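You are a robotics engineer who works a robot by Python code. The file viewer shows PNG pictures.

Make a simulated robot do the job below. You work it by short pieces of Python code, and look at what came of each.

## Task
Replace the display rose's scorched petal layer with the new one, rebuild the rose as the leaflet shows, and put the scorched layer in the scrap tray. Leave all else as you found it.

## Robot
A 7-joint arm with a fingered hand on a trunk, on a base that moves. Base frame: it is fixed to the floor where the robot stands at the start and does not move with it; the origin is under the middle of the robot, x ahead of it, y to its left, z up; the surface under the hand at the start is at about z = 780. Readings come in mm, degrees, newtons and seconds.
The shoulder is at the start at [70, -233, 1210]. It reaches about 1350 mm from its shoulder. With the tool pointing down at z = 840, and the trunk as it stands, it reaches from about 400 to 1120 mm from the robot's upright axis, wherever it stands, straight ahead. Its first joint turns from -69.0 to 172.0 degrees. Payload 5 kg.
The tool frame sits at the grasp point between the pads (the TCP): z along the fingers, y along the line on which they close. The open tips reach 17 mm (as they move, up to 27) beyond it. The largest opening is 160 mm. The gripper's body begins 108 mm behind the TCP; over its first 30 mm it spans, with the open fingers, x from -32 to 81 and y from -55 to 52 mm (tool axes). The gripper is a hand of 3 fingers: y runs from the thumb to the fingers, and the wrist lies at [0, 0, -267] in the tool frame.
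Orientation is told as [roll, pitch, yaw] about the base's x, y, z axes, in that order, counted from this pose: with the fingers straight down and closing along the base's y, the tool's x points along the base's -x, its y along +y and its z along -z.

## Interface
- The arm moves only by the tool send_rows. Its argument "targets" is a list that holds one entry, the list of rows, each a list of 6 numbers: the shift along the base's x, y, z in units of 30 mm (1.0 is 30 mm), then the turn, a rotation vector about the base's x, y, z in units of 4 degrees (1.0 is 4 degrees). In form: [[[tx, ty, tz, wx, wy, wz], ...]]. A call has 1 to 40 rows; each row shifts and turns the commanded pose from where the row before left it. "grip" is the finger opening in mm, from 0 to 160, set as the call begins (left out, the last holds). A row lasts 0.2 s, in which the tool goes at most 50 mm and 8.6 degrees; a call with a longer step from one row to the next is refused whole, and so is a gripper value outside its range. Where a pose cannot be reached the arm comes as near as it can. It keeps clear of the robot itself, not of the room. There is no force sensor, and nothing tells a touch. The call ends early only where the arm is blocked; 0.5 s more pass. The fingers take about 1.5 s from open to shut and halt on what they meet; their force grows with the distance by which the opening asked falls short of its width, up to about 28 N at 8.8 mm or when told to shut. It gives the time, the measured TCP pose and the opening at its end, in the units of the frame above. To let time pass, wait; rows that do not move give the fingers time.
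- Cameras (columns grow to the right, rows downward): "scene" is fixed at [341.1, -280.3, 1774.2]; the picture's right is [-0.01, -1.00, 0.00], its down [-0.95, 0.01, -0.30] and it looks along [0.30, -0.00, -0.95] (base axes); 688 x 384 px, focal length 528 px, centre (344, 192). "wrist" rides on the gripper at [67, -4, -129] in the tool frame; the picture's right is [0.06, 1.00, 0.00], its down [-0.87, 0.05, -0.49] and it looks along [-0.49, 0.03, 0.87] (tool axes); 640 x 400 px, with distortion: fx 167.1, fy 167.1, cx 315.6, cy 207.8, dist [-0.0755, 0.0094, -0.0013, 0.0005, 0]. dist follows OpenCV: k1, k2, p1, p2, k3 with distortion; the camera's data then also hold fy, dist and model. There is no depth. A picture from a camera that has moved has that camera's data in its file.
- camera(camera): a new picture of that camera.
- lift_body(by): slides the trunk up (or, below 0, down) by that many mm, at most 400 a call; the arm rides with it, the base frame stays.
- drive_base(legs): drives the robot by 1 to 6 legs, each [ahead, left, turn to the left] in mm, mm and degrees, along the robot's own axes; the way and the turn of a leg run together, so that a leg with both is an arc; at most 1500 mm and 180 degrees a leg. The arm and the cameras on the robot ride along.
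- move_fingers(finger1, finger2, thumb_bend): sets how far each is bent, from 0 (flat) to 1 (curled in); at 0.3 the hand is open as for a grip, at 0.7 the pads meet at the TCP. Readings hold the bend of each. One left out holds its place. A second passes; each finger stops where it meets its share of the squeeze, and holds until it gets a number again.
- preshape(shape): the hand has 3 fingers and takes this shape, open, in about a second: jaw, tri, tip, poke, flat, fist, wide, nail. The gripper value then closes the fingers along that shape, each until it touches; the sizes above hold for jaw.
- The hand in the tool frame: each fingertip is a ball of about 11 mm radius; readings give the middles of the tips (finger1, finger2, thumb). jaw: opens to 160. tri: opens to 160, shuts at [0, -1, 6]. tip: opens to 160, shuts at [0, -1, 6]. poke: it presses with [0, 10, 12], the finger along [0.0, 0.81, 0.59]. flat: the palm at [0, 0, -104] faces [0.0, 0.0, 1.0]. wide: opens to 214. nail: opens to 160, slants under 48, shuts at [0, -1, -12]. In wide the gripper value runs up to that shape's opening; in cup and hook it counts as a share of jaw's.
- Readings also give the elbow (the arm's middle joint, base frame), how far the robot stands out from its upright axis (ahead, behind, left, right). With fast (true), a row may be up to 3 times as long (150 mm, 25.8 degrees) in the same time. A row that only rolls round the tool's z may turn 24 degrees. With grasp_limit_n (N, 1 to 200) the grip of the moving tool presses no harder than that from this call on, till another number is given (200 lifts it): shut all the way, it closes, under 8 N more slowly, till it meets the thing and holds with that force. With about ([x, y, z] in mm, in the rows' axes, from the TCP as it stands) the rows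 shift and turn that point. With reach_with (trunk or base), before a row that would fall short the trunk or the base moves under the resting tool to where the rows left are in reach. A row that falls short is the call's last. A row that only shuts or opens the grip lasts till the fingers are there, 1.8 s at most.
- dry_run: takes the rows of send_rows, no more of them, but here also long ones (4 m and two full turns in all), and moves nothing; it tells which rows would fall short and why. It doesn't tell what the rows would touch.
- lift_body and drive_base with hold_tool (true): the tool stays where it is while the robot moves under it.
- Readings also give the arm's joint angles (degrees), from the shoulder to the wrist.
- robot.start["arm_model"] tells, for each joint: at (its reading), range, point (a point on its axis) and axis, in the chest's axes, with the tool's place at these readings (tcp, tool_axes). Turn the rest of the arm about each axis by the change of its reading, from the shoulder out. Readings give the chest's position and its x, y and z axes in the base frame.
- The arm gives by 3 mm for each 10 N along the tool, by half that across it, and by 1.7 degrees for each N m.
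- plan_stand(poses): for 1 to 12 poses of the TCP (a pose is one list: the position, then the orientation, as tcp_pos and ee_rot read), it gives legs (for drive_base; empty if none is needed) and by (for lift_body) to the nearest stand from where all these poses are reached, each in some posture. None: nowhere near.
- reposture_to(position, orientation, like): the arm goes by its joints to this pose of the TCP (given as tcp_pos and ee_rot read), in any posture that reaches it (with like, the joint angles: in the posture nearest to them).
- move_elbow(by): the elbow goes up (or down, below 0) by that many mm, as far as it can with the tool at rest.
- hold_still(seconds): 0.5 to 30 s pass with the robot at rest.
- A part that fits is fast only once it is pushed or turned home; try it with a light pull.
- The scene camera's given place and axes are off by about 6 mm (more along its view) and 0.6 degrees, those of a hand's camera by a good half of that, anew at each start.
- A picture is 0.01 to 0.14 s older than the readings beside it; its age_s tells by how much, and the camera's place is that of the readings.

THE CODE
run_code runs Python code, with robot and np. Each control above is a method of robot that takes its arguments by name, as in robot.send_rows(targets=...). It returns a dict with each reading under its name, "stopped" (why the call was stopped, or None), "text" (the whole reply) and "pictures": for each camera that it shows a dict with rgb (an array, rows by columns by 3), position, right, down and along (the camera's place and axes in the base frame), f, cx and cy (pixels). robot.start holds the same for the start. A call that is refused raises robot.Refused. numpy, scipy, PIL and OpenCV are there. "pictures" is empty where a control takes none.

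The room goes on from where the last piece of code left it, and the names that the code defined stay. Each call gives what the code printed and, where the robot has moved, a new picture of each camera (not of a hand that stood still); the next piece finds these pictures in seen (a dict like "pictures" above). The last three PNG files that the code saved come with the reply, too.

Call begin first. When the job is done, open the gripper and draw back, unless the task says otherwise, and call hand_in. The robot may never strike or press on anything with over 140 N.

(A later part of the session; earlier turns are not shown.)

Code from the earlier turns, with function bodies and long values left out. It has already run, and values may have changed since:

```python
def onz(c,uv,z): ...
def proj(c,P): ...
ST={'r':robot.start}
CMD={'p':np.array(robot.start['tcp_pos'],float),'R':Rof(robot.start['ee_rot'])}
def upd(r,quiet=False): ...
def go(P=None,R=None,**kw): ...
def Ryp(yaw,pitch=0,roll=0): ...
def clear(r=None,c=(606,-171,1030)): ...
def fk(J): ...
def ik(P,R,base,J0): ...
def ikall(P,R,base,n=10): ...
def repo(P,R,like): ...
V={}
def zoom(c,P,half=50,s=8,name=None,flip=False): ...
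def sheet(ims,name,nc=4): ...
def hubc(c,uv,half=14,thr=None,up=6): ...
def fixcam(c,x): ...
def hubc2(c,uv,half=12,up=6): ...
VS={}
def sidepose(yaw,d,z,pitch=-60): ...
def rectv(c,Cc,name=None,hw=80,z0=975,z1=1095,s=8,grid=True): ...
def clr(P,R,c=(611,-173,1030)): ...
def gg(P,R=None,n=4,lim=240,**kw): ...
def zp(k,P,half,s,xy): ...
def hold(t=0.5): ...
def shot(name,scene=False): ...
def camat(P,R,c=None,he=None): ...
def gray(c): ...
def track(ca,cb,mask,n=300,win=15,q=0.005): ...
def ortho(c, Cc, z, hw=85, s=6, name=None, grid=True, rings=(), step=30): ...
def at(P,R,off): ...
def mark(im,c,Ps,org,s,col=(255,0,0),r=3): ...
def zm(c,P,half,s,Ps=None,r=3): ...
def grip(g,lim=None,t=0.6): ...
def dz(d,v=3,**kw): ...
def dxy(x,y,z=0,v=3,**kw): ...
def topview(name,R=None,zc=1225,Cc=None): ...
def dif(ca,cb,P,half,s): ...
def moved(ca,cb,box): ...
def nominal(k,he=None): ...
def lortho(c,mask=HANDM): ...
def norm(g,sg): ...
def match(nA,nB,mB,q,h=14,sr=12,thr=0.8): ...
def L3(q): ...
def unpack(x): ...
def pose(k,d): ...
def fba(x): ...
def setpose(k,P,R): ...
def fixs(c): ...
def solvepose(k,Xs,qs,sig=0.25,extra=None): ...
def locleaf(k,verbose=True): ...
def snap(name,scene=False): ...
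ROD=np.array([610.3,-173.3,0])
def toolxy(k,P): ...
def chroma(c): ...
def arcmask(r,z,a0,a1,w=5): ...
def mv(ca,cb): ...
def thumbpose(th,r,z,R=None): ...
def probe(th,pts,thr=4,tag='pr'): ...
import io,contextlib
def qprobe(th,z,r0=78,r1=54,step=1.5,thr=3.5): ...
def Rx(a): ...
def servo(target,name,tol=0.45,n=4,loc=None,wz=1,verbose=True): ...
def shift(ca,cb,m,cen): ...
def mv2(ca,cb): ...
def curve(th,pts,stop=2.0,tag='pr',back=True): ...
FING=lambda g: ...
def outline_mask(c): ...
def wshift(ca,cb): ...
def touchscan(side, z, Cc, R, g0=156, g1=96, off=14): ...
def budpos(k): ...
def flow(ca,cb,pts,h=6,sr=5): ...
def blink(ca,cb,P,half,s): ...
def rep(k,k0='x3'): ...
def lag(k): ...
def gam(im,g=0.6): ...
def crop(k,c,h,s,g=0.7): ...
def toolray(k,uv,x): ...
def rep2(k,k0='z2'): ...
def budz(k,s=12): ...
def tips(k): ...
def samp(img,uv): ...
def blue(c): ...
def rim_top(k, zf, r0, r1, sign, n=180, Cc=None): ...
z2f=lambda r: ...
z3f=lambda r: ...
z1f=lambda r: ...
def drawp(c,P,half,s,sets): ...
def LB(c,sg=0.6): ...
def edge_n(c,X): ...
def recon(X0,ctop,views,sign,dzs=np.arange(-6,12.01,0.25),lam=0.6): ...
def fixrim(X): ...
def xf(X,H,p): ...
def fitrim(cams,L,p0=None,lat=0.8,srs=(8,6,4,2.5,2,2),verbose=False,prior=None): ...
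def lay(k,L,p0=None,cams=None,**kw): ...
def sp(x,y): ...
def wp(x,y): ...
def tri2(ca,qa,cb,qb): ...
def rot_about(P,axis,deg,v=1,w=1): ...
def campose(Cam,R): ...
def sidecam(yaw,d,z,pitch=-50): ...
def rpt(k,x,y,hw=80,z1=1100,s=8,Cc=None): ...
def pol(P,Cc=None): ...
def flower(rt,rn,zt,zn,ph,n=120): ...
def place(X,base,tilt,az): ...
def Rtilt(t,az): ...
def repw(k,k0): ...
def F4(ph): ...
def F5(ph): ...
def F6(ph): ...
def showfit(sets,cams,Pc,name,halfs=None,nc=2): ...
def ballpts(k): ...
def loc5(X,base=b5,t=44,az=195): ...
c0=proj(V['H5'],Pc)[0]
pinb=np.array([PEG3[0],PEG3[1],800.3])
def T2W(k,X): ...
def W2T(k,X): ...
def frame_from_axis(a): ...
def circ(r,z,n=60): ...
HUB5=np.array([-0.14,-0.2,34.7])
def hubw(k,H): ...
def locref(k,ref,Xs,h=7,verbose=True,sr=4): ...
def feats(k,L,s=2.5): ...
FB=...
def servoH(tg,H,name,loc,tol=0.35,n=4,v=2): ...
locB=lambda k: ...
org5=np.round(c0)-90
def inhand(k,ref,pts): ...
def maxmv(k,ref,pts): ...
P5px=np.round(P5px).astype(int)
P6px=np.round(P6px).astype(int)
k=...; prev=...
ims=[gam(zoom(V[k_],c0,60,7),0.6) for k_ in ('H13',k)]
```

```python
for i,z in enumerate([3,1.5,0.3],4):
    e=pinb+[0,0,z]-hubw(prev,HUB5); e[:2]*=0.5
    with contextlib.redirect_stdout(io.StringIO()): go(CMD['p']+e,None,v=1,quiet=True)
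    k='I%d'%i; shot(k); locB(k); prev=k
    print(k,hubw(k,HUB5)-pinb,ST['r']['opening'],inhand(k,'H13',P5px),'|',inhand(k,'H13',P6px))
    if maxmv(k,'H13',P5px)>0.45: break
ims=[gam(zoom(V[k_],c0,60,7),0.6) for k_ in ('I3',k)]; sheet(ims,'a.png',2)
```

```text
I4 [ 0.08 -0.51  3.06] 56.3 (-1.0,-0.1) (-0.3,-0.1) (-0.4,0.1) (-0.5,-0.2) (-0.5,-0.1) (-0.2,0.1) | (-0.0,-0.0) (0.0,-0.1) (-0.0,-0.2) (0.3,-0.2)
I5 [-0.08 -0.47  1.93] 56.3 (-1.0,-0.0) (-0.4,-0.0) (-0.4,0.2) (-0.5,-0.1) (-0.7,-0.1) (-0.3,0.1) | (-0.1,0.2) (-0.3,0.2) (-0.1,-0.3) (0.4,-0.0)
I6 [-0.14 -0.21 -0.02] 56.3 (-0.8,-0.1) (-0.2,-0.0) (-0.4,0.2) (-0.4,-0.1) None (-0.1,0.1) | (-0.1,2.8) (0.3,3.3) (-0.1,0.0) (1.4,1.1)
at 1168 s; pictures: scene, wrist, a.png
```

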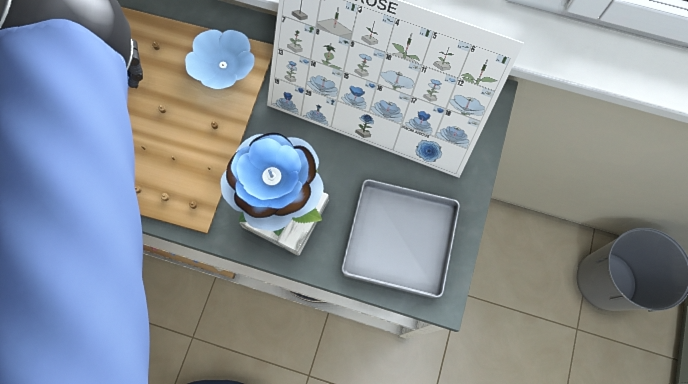

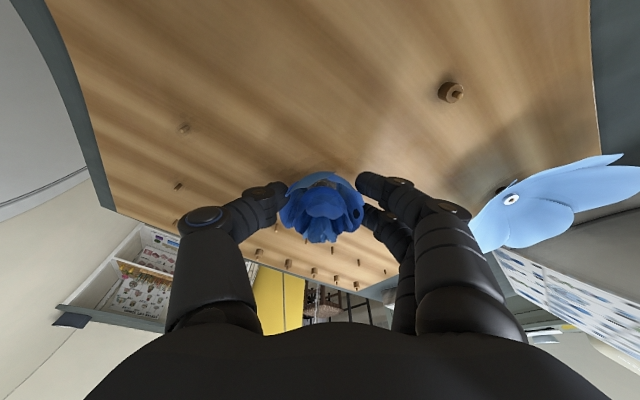

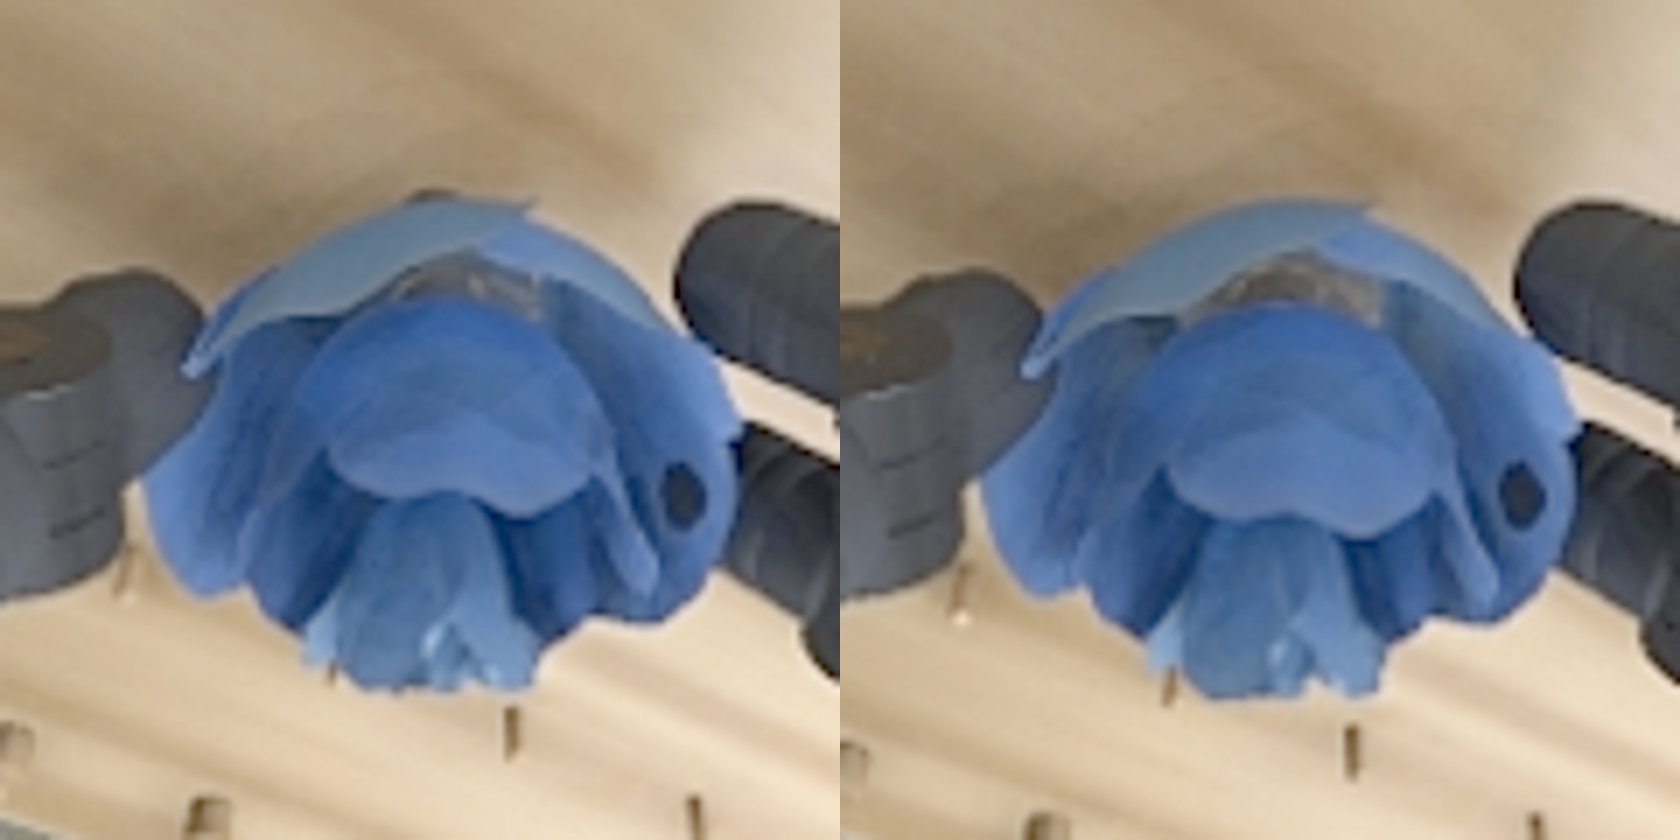

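```python
dz(-1,v=1,quiet=True); shot('I7'); locB('I7'); print(hubw('I7',HUB5)-pinb,inhand('I7','H13',P5px),'|',inhand('I7','H13',P6px))
grip(61,3); shot('I8'); print(inhand('I8','H13',P5px),'|',inhand('I8','H13',P6px))
grip(70,3); shot('I9'); print(inhand('I9','H13',P5px),'|',inhand('I9','H13',P6px))
ims=[gam(zoom(V[k_],c0,60,7),0.6) for k_ in ('I6','I7','I8','I9')]; sheet(ims,'a.png',2)
```

```text
[ 0.34  0.14 -0.99] (-0.4,0.6) (-0.1,-0.0) (-0.4,0.4) (-0.0,0.3) (-0.4,0.3) (-0.6,-0.2) | None None (0.2,1.0) (2.2,1.8)
grip 61 -> 60.1 [0.55, 0.54, 0.55] [[14.8, 41.2, 6.1], [-15.1, 41.8, 7.5], [-0.4, -41.3, 4.9]] [874.8, 178.5, 832.6] [-0.1, -14.2, -164.8]
None None (-1.8,-0.3) None None (0.2,0.3) | None None None None
grip 70 -> 69.1 [0.53, 0.53, 0.53] [[14.7, 45.7, 6.6], [-14.4, 45.4, 6.9], [-0.5, -47.0, 4.2]] [874.7, 178.6, 832.5] [-0.1, -14.2, -164.8]
None None None (-2.7,0.1) None None | None (-2.9,1.7) None None
at 1173 s; pictures: scene, wrist, a.png
```

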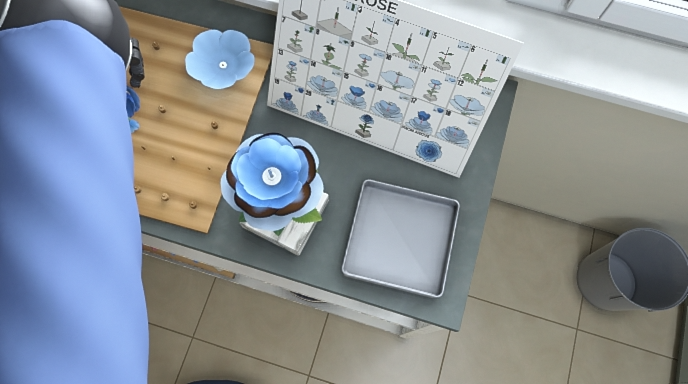

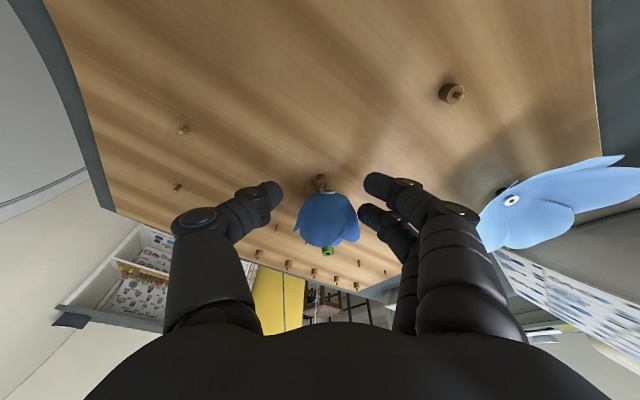

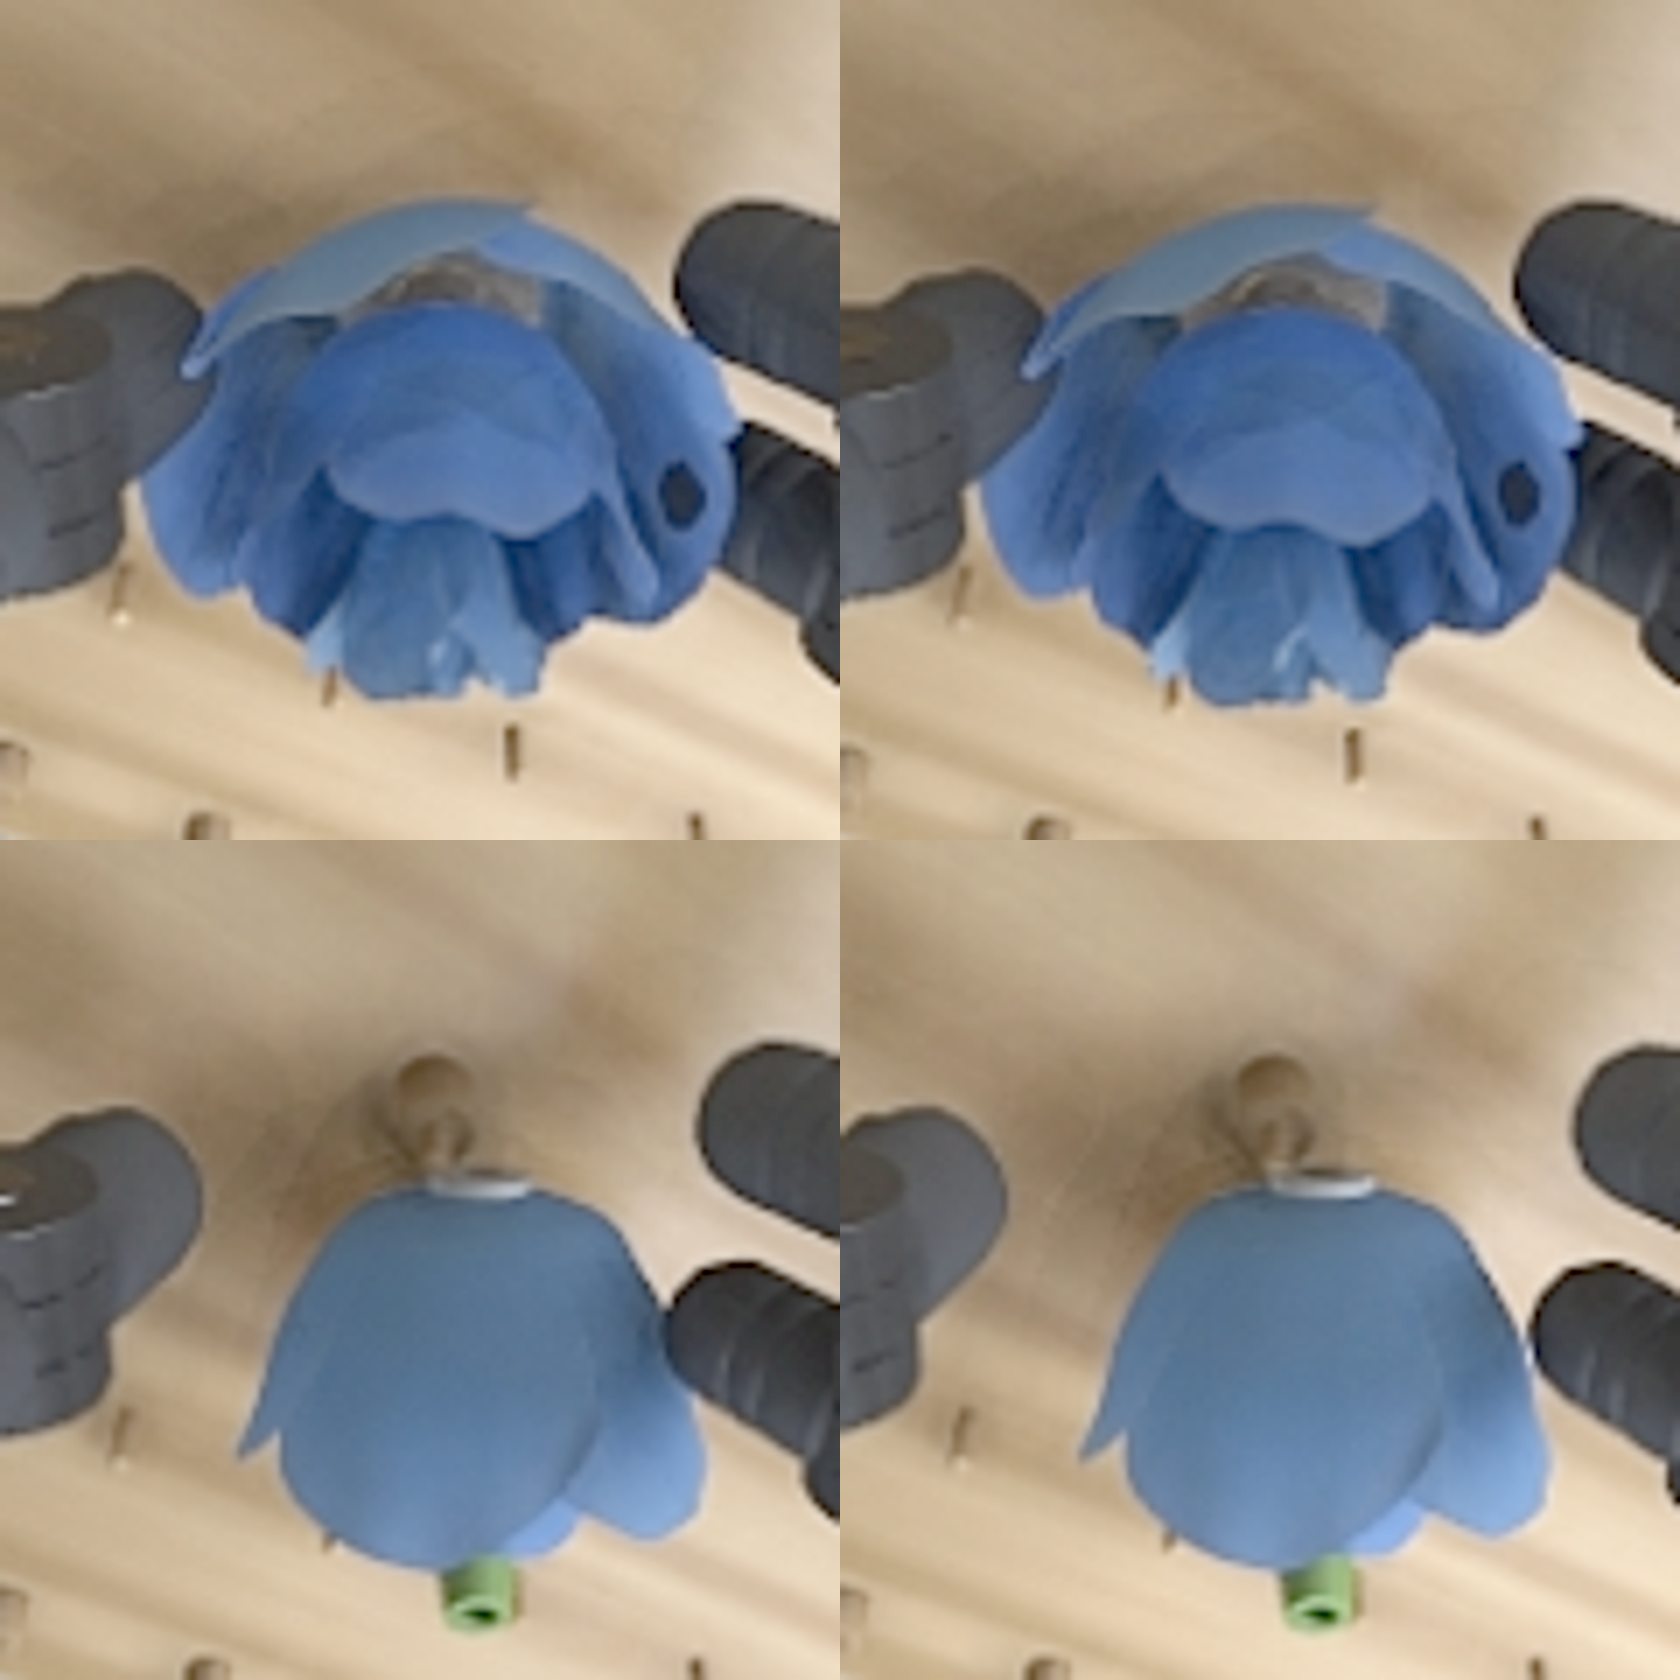

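```python
grip(110,200)
dz(60,v=8,quiet=True); shot('J1'); locB('J1')
go([830,170,930],Ryp(195),v=10,w=3); shot('J2',True)
ims=[gam(zoom(V[k_],np.array([820,165,800.]),90,5),0.6) for k_ in ('J1','J2')]; sheet(ims,'a.png',2)
```

```text
grip 110 -> 108.9 [0.43, 0.43, 0.44] [[15.1, 65.6, 6.6], [-14.9, 64.8, 7.2], [-0.4, -66.4, 5.1]] [874.7, 178.6, 832.5] [-0.1, -14.2, -164.8]
  ERR [ 1.47 -1.99 -0.51]
t 1178.6 tcp [831.2, 168.7, 930.1] rot [-0.2, -0.3, -164.9] open 108.9 stop None J [96.5, 7.6, -116.0, 79.8, -66.3, 10.7, -122.4]
at 1179 s; pictures: scene, wrist, a.png
```

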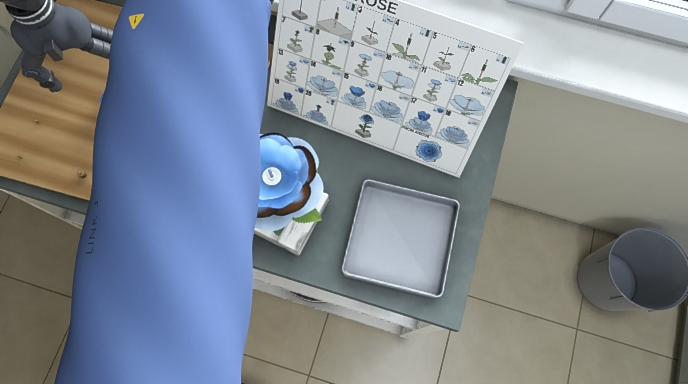

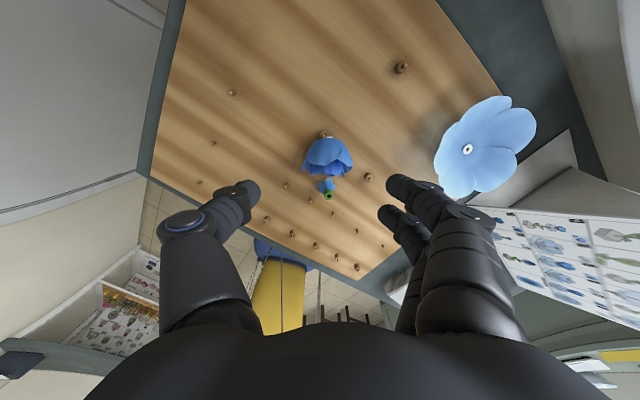

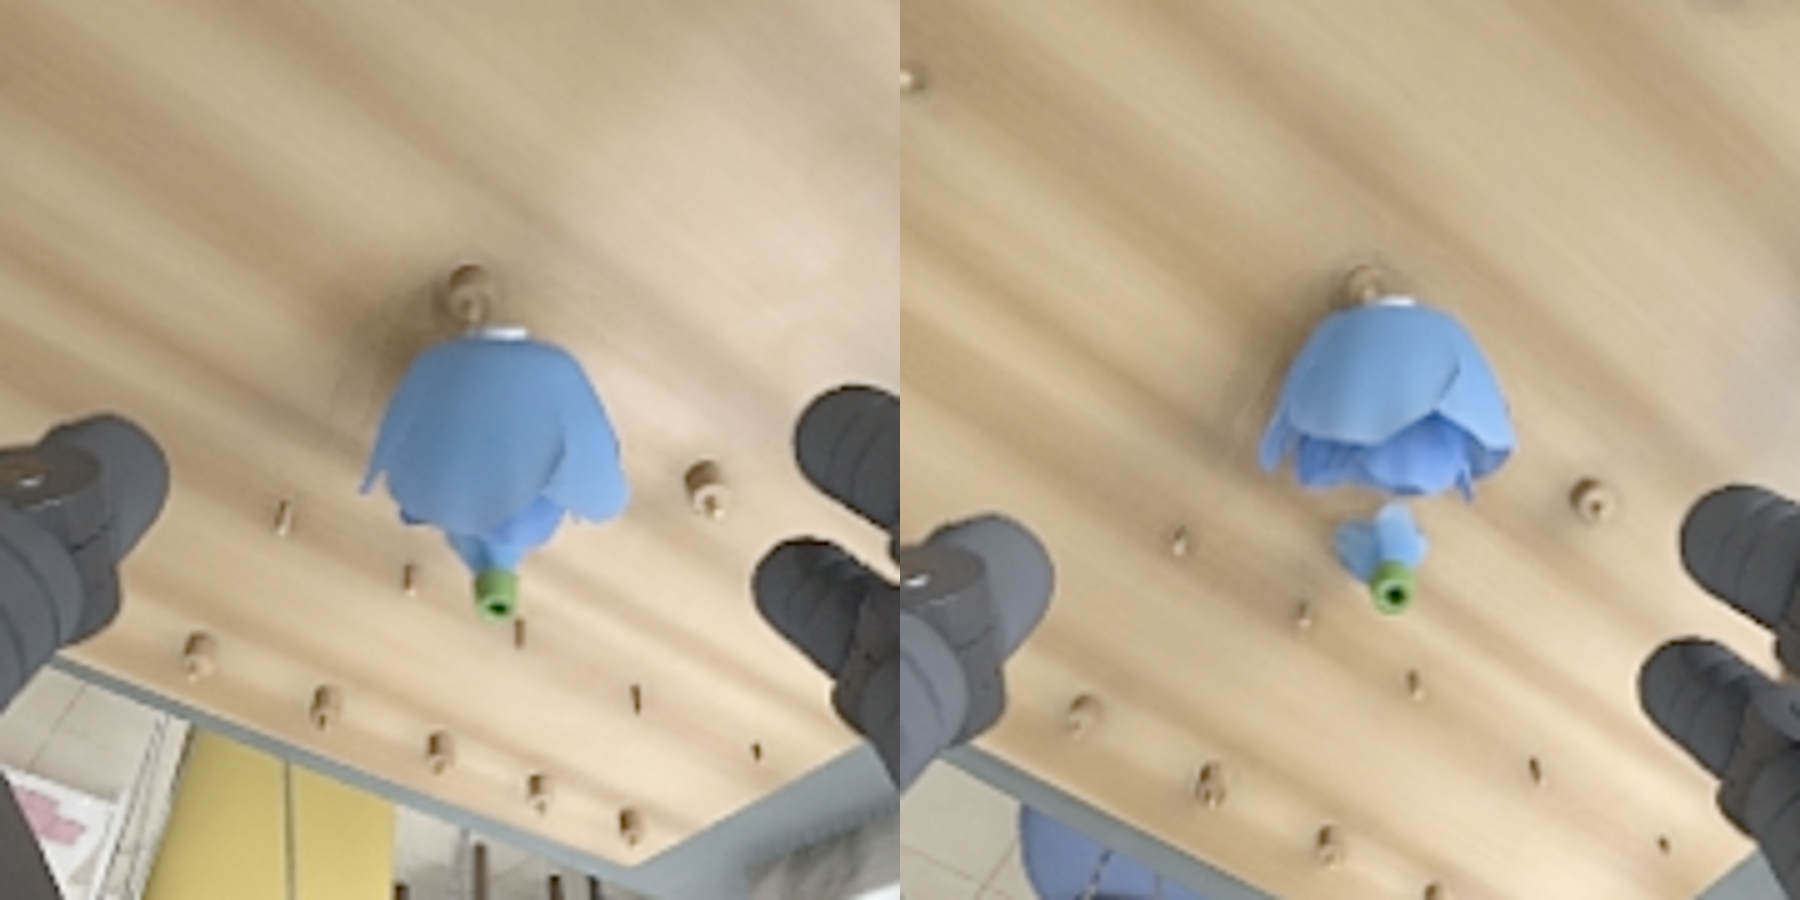

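```python
Pj=np.array([825,160,810.])
go([820,160,925],Ryp(105),v=10,w=8); shot('J3',True); print(clear())
go([830,165,925],Ryp(15),v=10,w=8); shot('J4',True); print(clear())
go([825,160,925],Ryp(-70),v=10,w=8); shot('J5',True); print(clear())
ims=[gam(zoom(V[k_],Pj,60,7),0.6) for k_ in ('J2','J3','J4','J5')]; sheet(ims,'a.png',2)
```

```text
t 1182.6 tcp [821.8, 160.8, 923.5] rot [0.2, -0.1, 105.0] open 108.9 stop None J [93.4, 10.0, -110.7, 81.2, -70.4, 6.2, -33.6]
[395, 373, 431, 413, 398]
t 1186.2 tcp [831.4, 164.4, 923.9] rot [-0.3, -0.3, 14.8] open 108.9 stop None J [89.8, 9.1, -109.5, 77.7, -70.8, 3.1, 54.1]
[396, 376, 438, 421, 406]
t 1189.6 tcp [825.4, 159.3, 923.6] rot [-0.1, -0.4, -70.0] open 109.0 stop None J [89.0, 9.9, -108.0, 78.4, -72.3, 2.2, 138.7]
[390, 369, 431, 413, 398]
at 1190 s; pictures: scene, wrist, a.png
```

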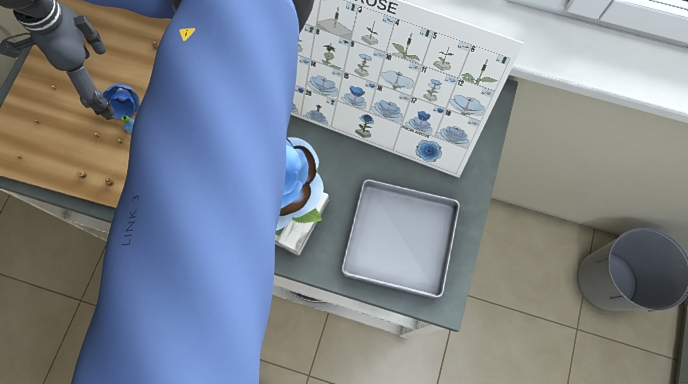

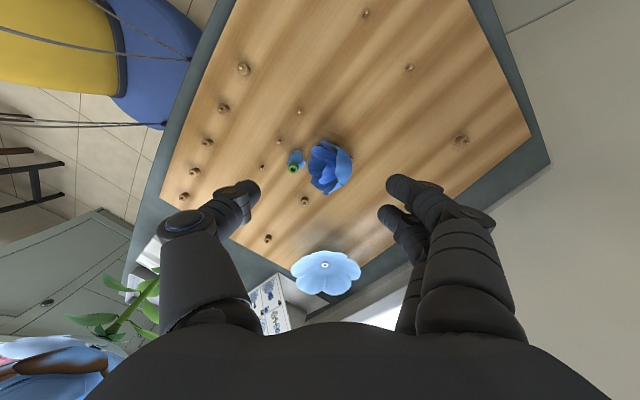

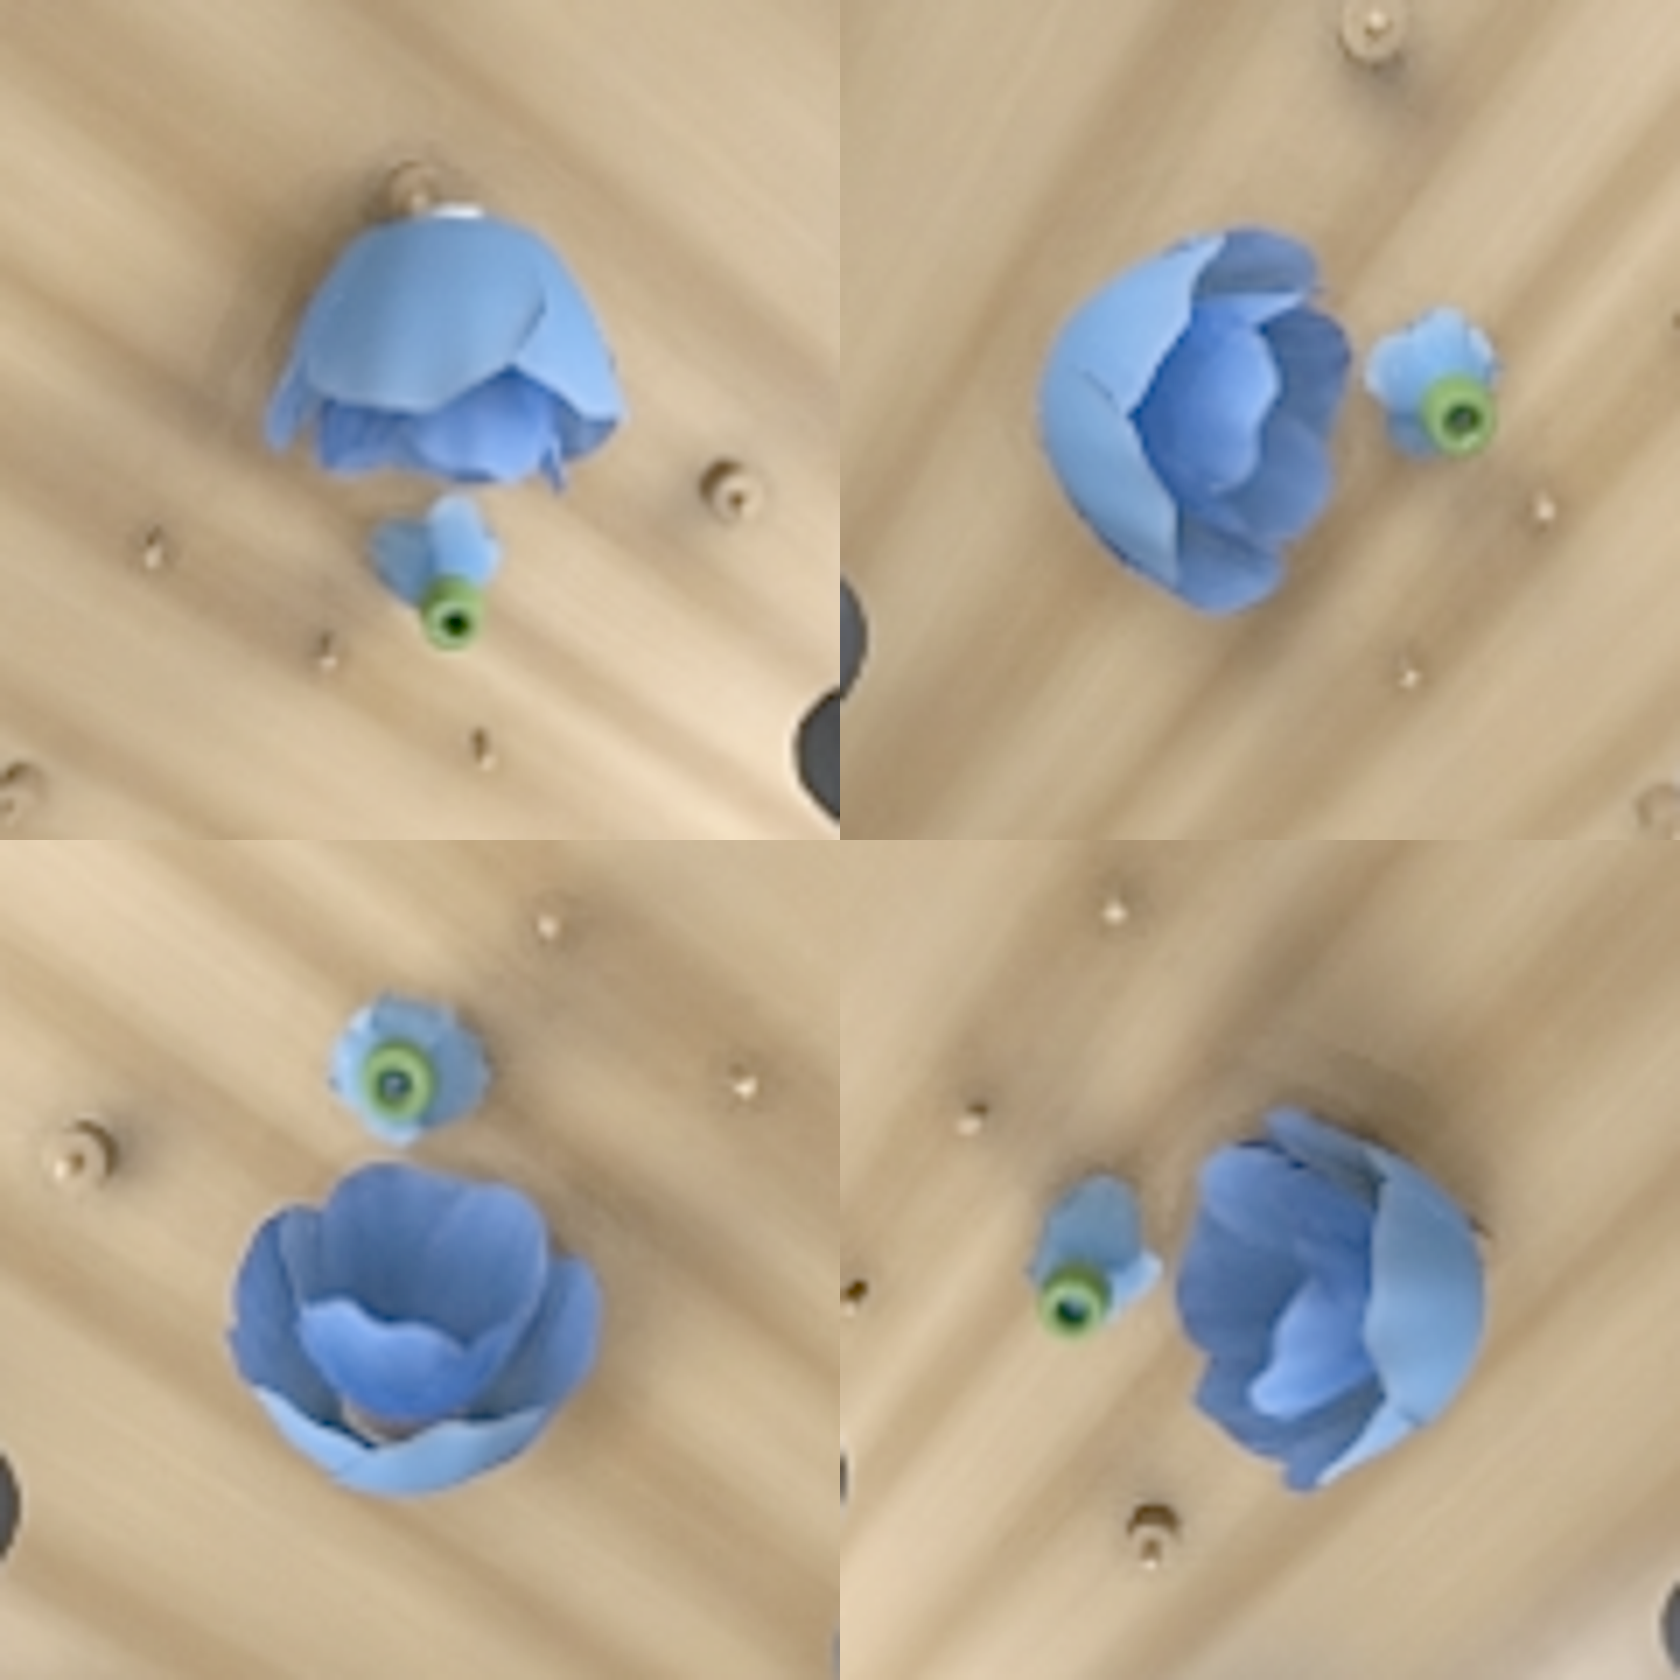

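```python
go([800,130,1130],Ryp(20),v=25,w=8,quiet=True); go([740,30,1150],Ryp(110),v=25,w=8,quiet=True); go([690,-60,1150],Ryp(195),v=25,w=8)
r=upd(robot.move_elbow(by=-100)); print(r['elbow'])
topview('K1',Ryp(195),1260); locleaf('K1'); print(ST['r']['elbow'],clear())
a=gam(zoom(V['K1'],np.r_[ROD[:2],1030],60,8),0.8); b=gam(zoom(VS['K1'],np.r_[ROD[:2],1030],60,8),0.8); sheet([a,b],'a.png',2)
```

```text
t 1198.8 tcp [691.0, -60.8, 1148.6] rot [-0.1, -0.3, -164.8] open 109.0 stop None J [123.8, 32.1, -124.8, 115.7, -64.4, 19.0, -116.3]
t 1200.0 tcp [691.1, -62.0, 1148.4] rot [-0.2, -0.3, -164.9] open 109.0 stop None J [112.3, 36.8, -107.9, 114.6, -78.9, 14.3, -118.9]
[510.0, -441.7, 1581.0]
t 1202.5 tcp [551.0, -197.6, 1128.6] rot [-0.1, -0.2, -164.9] open 109.0 stop None J [125.7, 53.5, -123.0, 134.3, -73.8, 12.4, -118.8]
K1 n 41 tcp [ 551.33 -196.42 1128.17] rot [  -0.23   -0.31 -165.  ] sd [0.33 0.35 0.34] rms 0.08
[371.1, -568.0, 1600.2] [636, 467, 373, 319, 118]
at 1203 s; pictures: scene, wrist, a.png
```

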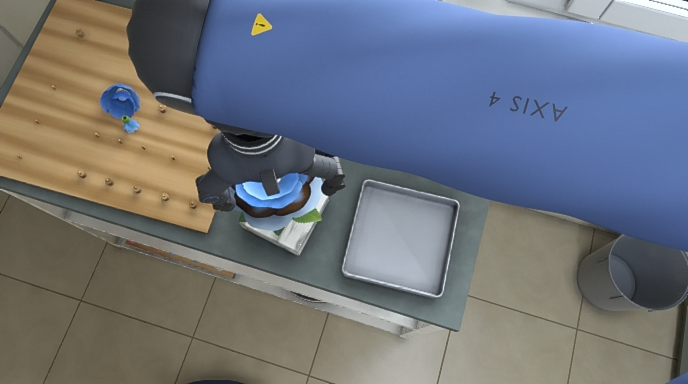

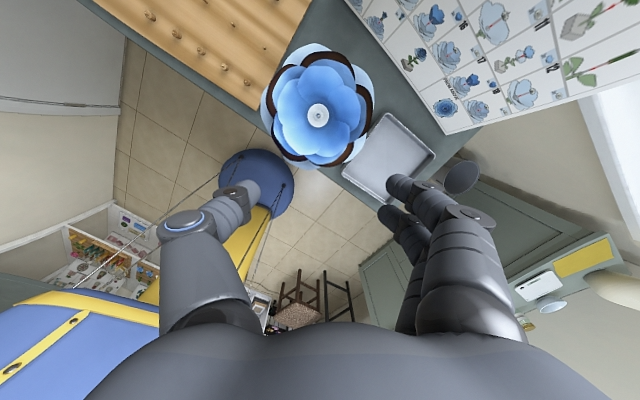

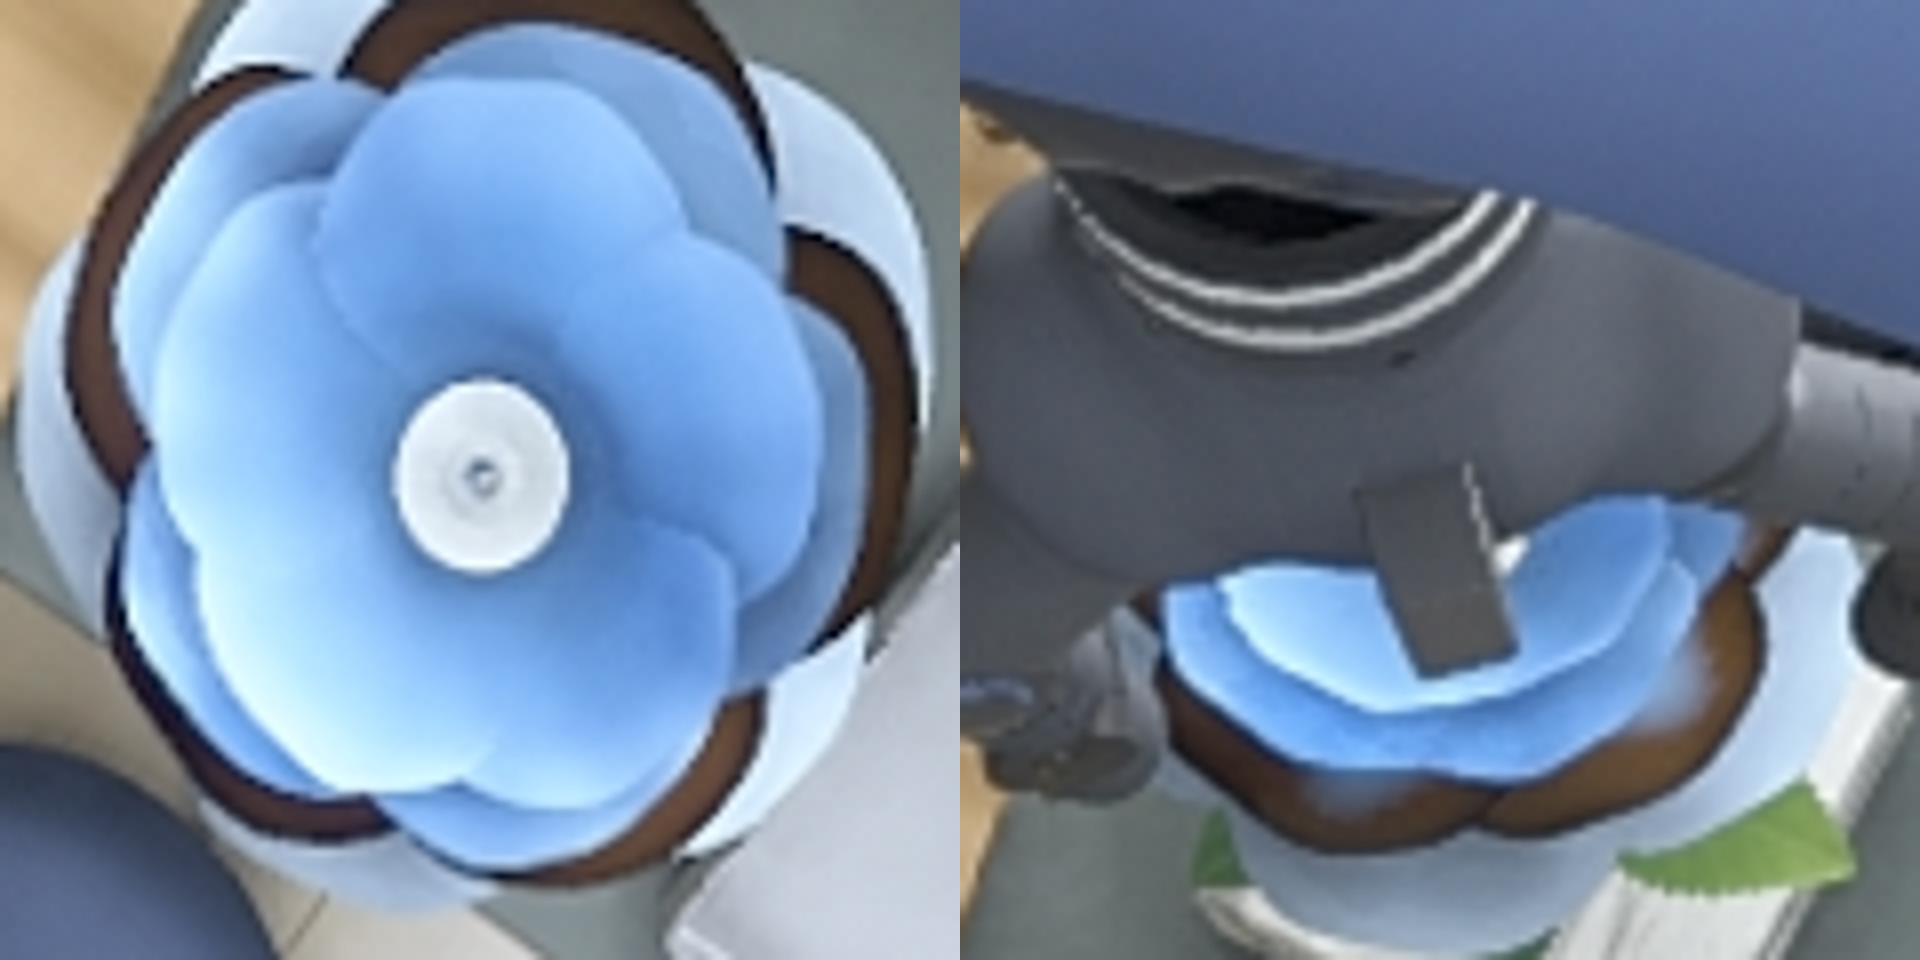

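```python
grip(160)
topview('K2',Ryp(195),1200); locleaf('K2')
gam(ortho(V['K2'],ROD,1038,hw=80,s=6,rings=(40,50,60)),0.8).save('a.png')
gg([600,-190,1150],Ryp(150),n=2,w=8,v=20)
gg([600,-230,1160],Ryp(105),n=2,w=8,v=20)
Ps,Rs=sidecam(105,190,1100,-45); print(Ps)
gg(Ps+[0,-15,90],Rs,n=3,w=6); gg(Ps,None,n=2,v=15)
shot('K3',True); locleaf('K3')
gam(rectv(V['K3'],ROD,None,hw=85,z0=965,z1=1075,s=8),0.8).save('b.png')
```

```text
grip 160 -> 159.5 [0.3, 0.3, 0.3] [[14.9, 91.5, 6.3], [-15.1, 91.5, 5.9], [0.2, -92.5, 4.9]] [551.4, -197.3, 1128.6] [-0.1, -0.3, -164.9]
t 1205.7 tcp [551.5, -198.0, 1067.7] rot [-0.2, -0.4, -164.9] open 159.5 stop None J [119.4, 53.3, -124.4, 133.6, -71.4, 5.7, -119.3]
K2 n 28 tcp [ 551.72 -196.53 1067.12] rot [  -0.18   -0.32 -164.98] sd [0.33 0.34 0.36] rms 0.1
t 1208.4 tcp [600.2, -191.2, 1151.0] rot [-0.3, -0.6, 150.0] open 159.5 stop None J [126.6, 50.8, -122.1, 127.6, -74.2, 16.5, -77.5]
[631, 483, 391, 337, 126]
t 1210.4 tcp [601.5, -231.0, 1160.6] rot [0.1, -0.4, 105.1] open 159.5 stop None J [127.9, 54.8, -122.0, 126.8, -77.5, 16.6, -37.4]
[637, 496, 406, 352, 147]
[ 615.49 -225.25 1052.73]
t 1213.8 tcp [615.8, -241.3, 1144.4] rot [-0.5, -45.4, 105.6] open 159.5 stop None J [117.1, 71.0, -121.5, 110.7, -58.4, 46.3, -56.7]
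[639, 472, 397, 342, 134]
t 1216.1 tcp [615.7, -225.1, 1054.3] rot [-0.5, -45.4, 105.6] open 159.5 stop None J [108.5, 69.4, -122.8, 110.1, -50.9, 41.0, -57.9]
[628, 397, 323, 268, 58]
K3 no leaflet
cam [ 660.39 -357.09 1100.42] right [0.96 0.26 0.  ]
at 1217 s; pictures: scene, wrist, a.png, b.png
```

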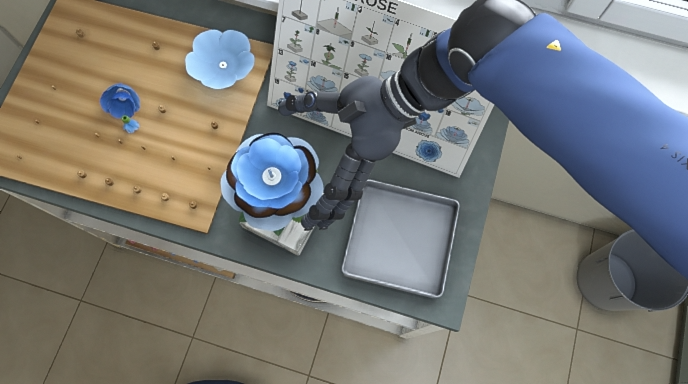

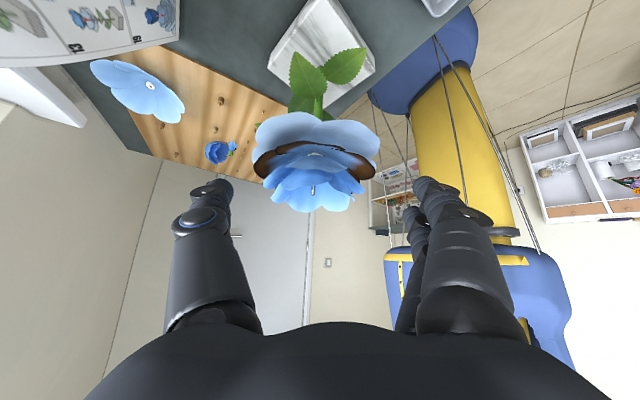

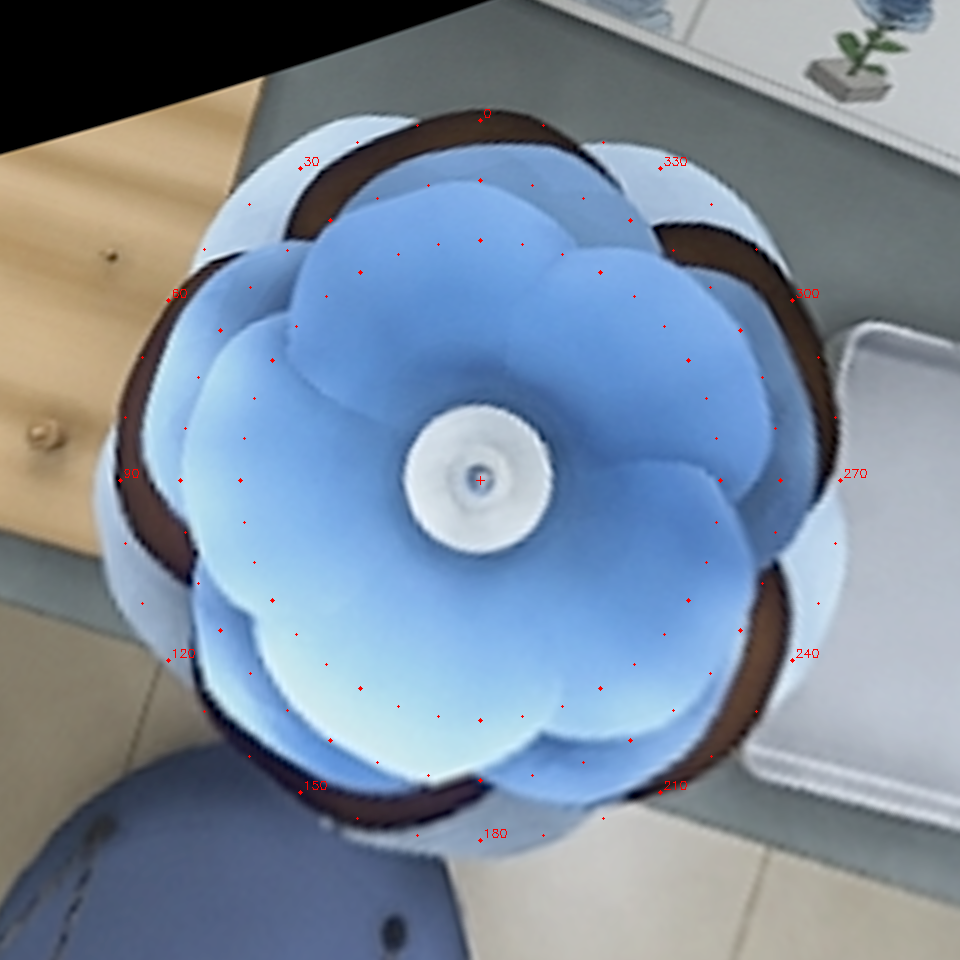

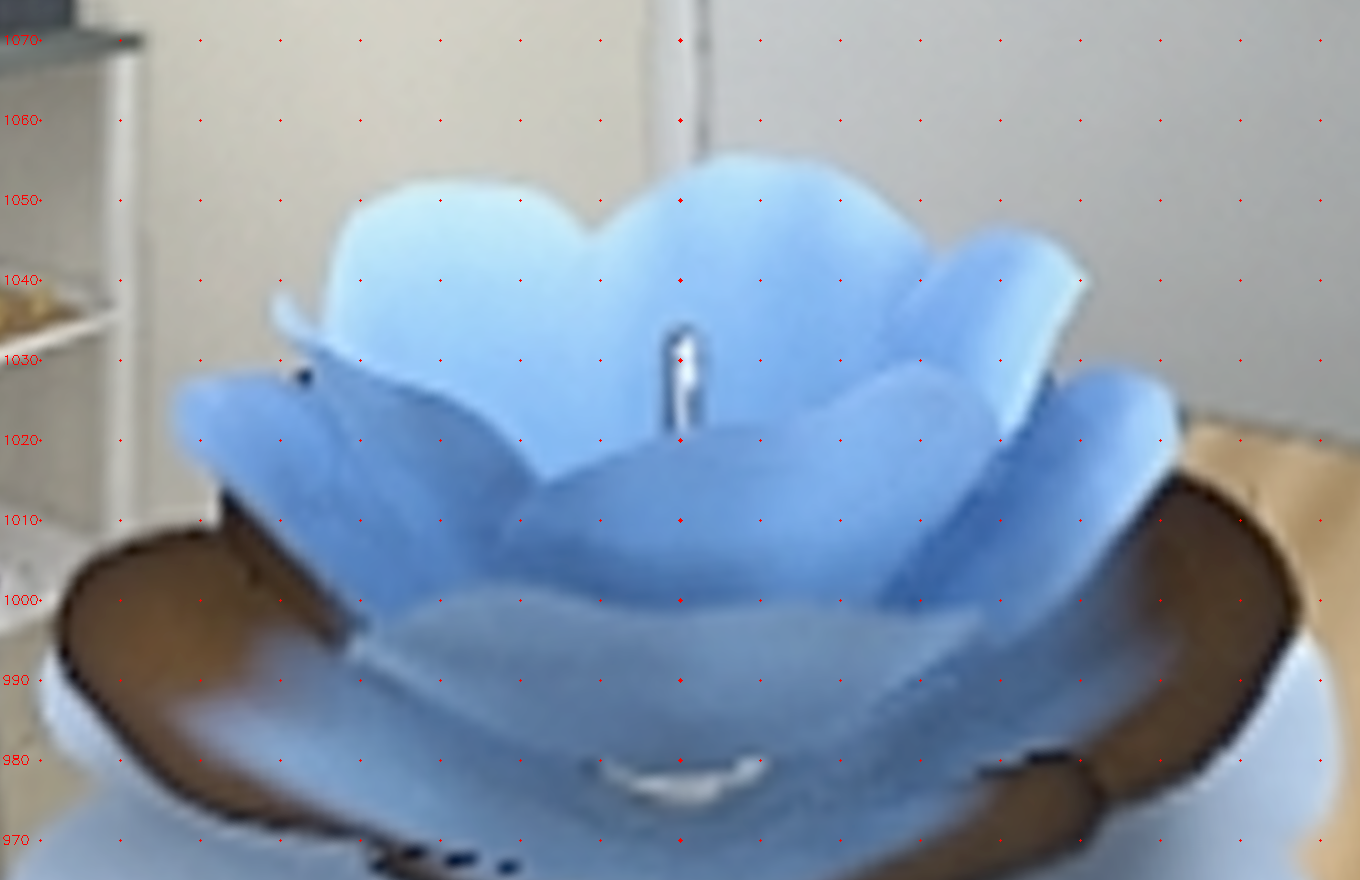

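```python
gg(CMD['p']+[0,-15,100],None,n=2,v=15)
gg([605,-215,1165],Ryp(110),n=3,w=6)
gg([608,-180,1150],Ryp(210.5),n=4,w=8)
grip(112,3)
R4g=Ryp(210.5); P4g=np.r_[ROD[:2],1048]+R4g[:,1]*1.8; print(P4g)
go(P4g+[0,0,25],R4g,v=10,quiet=True); shot('L0',True); locleaf('L0')
go(CMD['p']+(P4g-V['L0']['tcp']),None,v=5,quiet=True); servo(P4g,'L1'); print(tips('L1'))
s4=flower(48,44,1045,1033.7,13)+np.r_[ROD[:2],0]
c4=proj(V['L1'],np.r_[ROD[:2],1030])[0]
ims=[drawp(V[k],c4,100,4,[(s4,(255,0,0))]) for k in ('L0','L1')]; sheet(ims,'a.png',2)
```

```text
ERR [ 0.11 -1.85  2.27]
t 1219.4 tcp [616.2, -241.9, 1152.8] rot [-0.6, -45.4, 105.6] open 159.5 stop None J [117.8, 71.2, -121.2, 110.9, -58.9, 46.6, -56.5]
[640, 480, 405, 350, 143]
  ERR [-0.69 -2.16  1.48]
  ERR [ 1.6 -1.1  2.8]
t 1222.4 tcp [606.6, -216.1, 1167.8] rot [0.1, -0.4, 110.1] open 159.5 stop None J [128.2, 53.1, -122.1, 126.6, -76.6, 17.4, -41.2]
[636, 499, 410, 355, 147]
  ERR [ 0.15 -0.45  2.75]
  ERR [-0.6 -2.   3.7]
t 1226.9 tcp [607.4, -182.0, 1153.7] rot [-0.2, -0.3, -149.1] open 159.5 stop None J [128.1, 48.5, -124.1, 127.0, -72.4, 17.0, -137.4]
[632, 485, 394, 339, 127]
grip 112 -> 111.9 [0.42, 0.42, 0.42] [[15.5, 66.2, 6.0], [-14.6, 66.9, 6.0], [0.4, -68.3, 5.0]] [607.7, -181.7, 1153.2] [-0.2, -0.3, -149.4]
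[ 611.21 -174.85 1048.  ]
  ERR [ 0.09 -1.35  2.6 ]
L0 n 60 tcp [ 611.06 -175.26 1074.89] rot [  -0.44   -0.28 -149.44] sd [0.26 0.25 0.26] rms 0.09
  ERR [-0.36 -2.66  2.99]
L1 tcp [ 611.09 -174.4  1047.66] err [ 0.12 -0.45  0.34] it 2 rot [  -0.4    -0.27 -149.42]
[(70.2, 313, 1041.4), (69.7, 289, 1041.3), (67.0, 120, 1043.1)]
at 1236 s; pictures: scene, wrist, a.png
```

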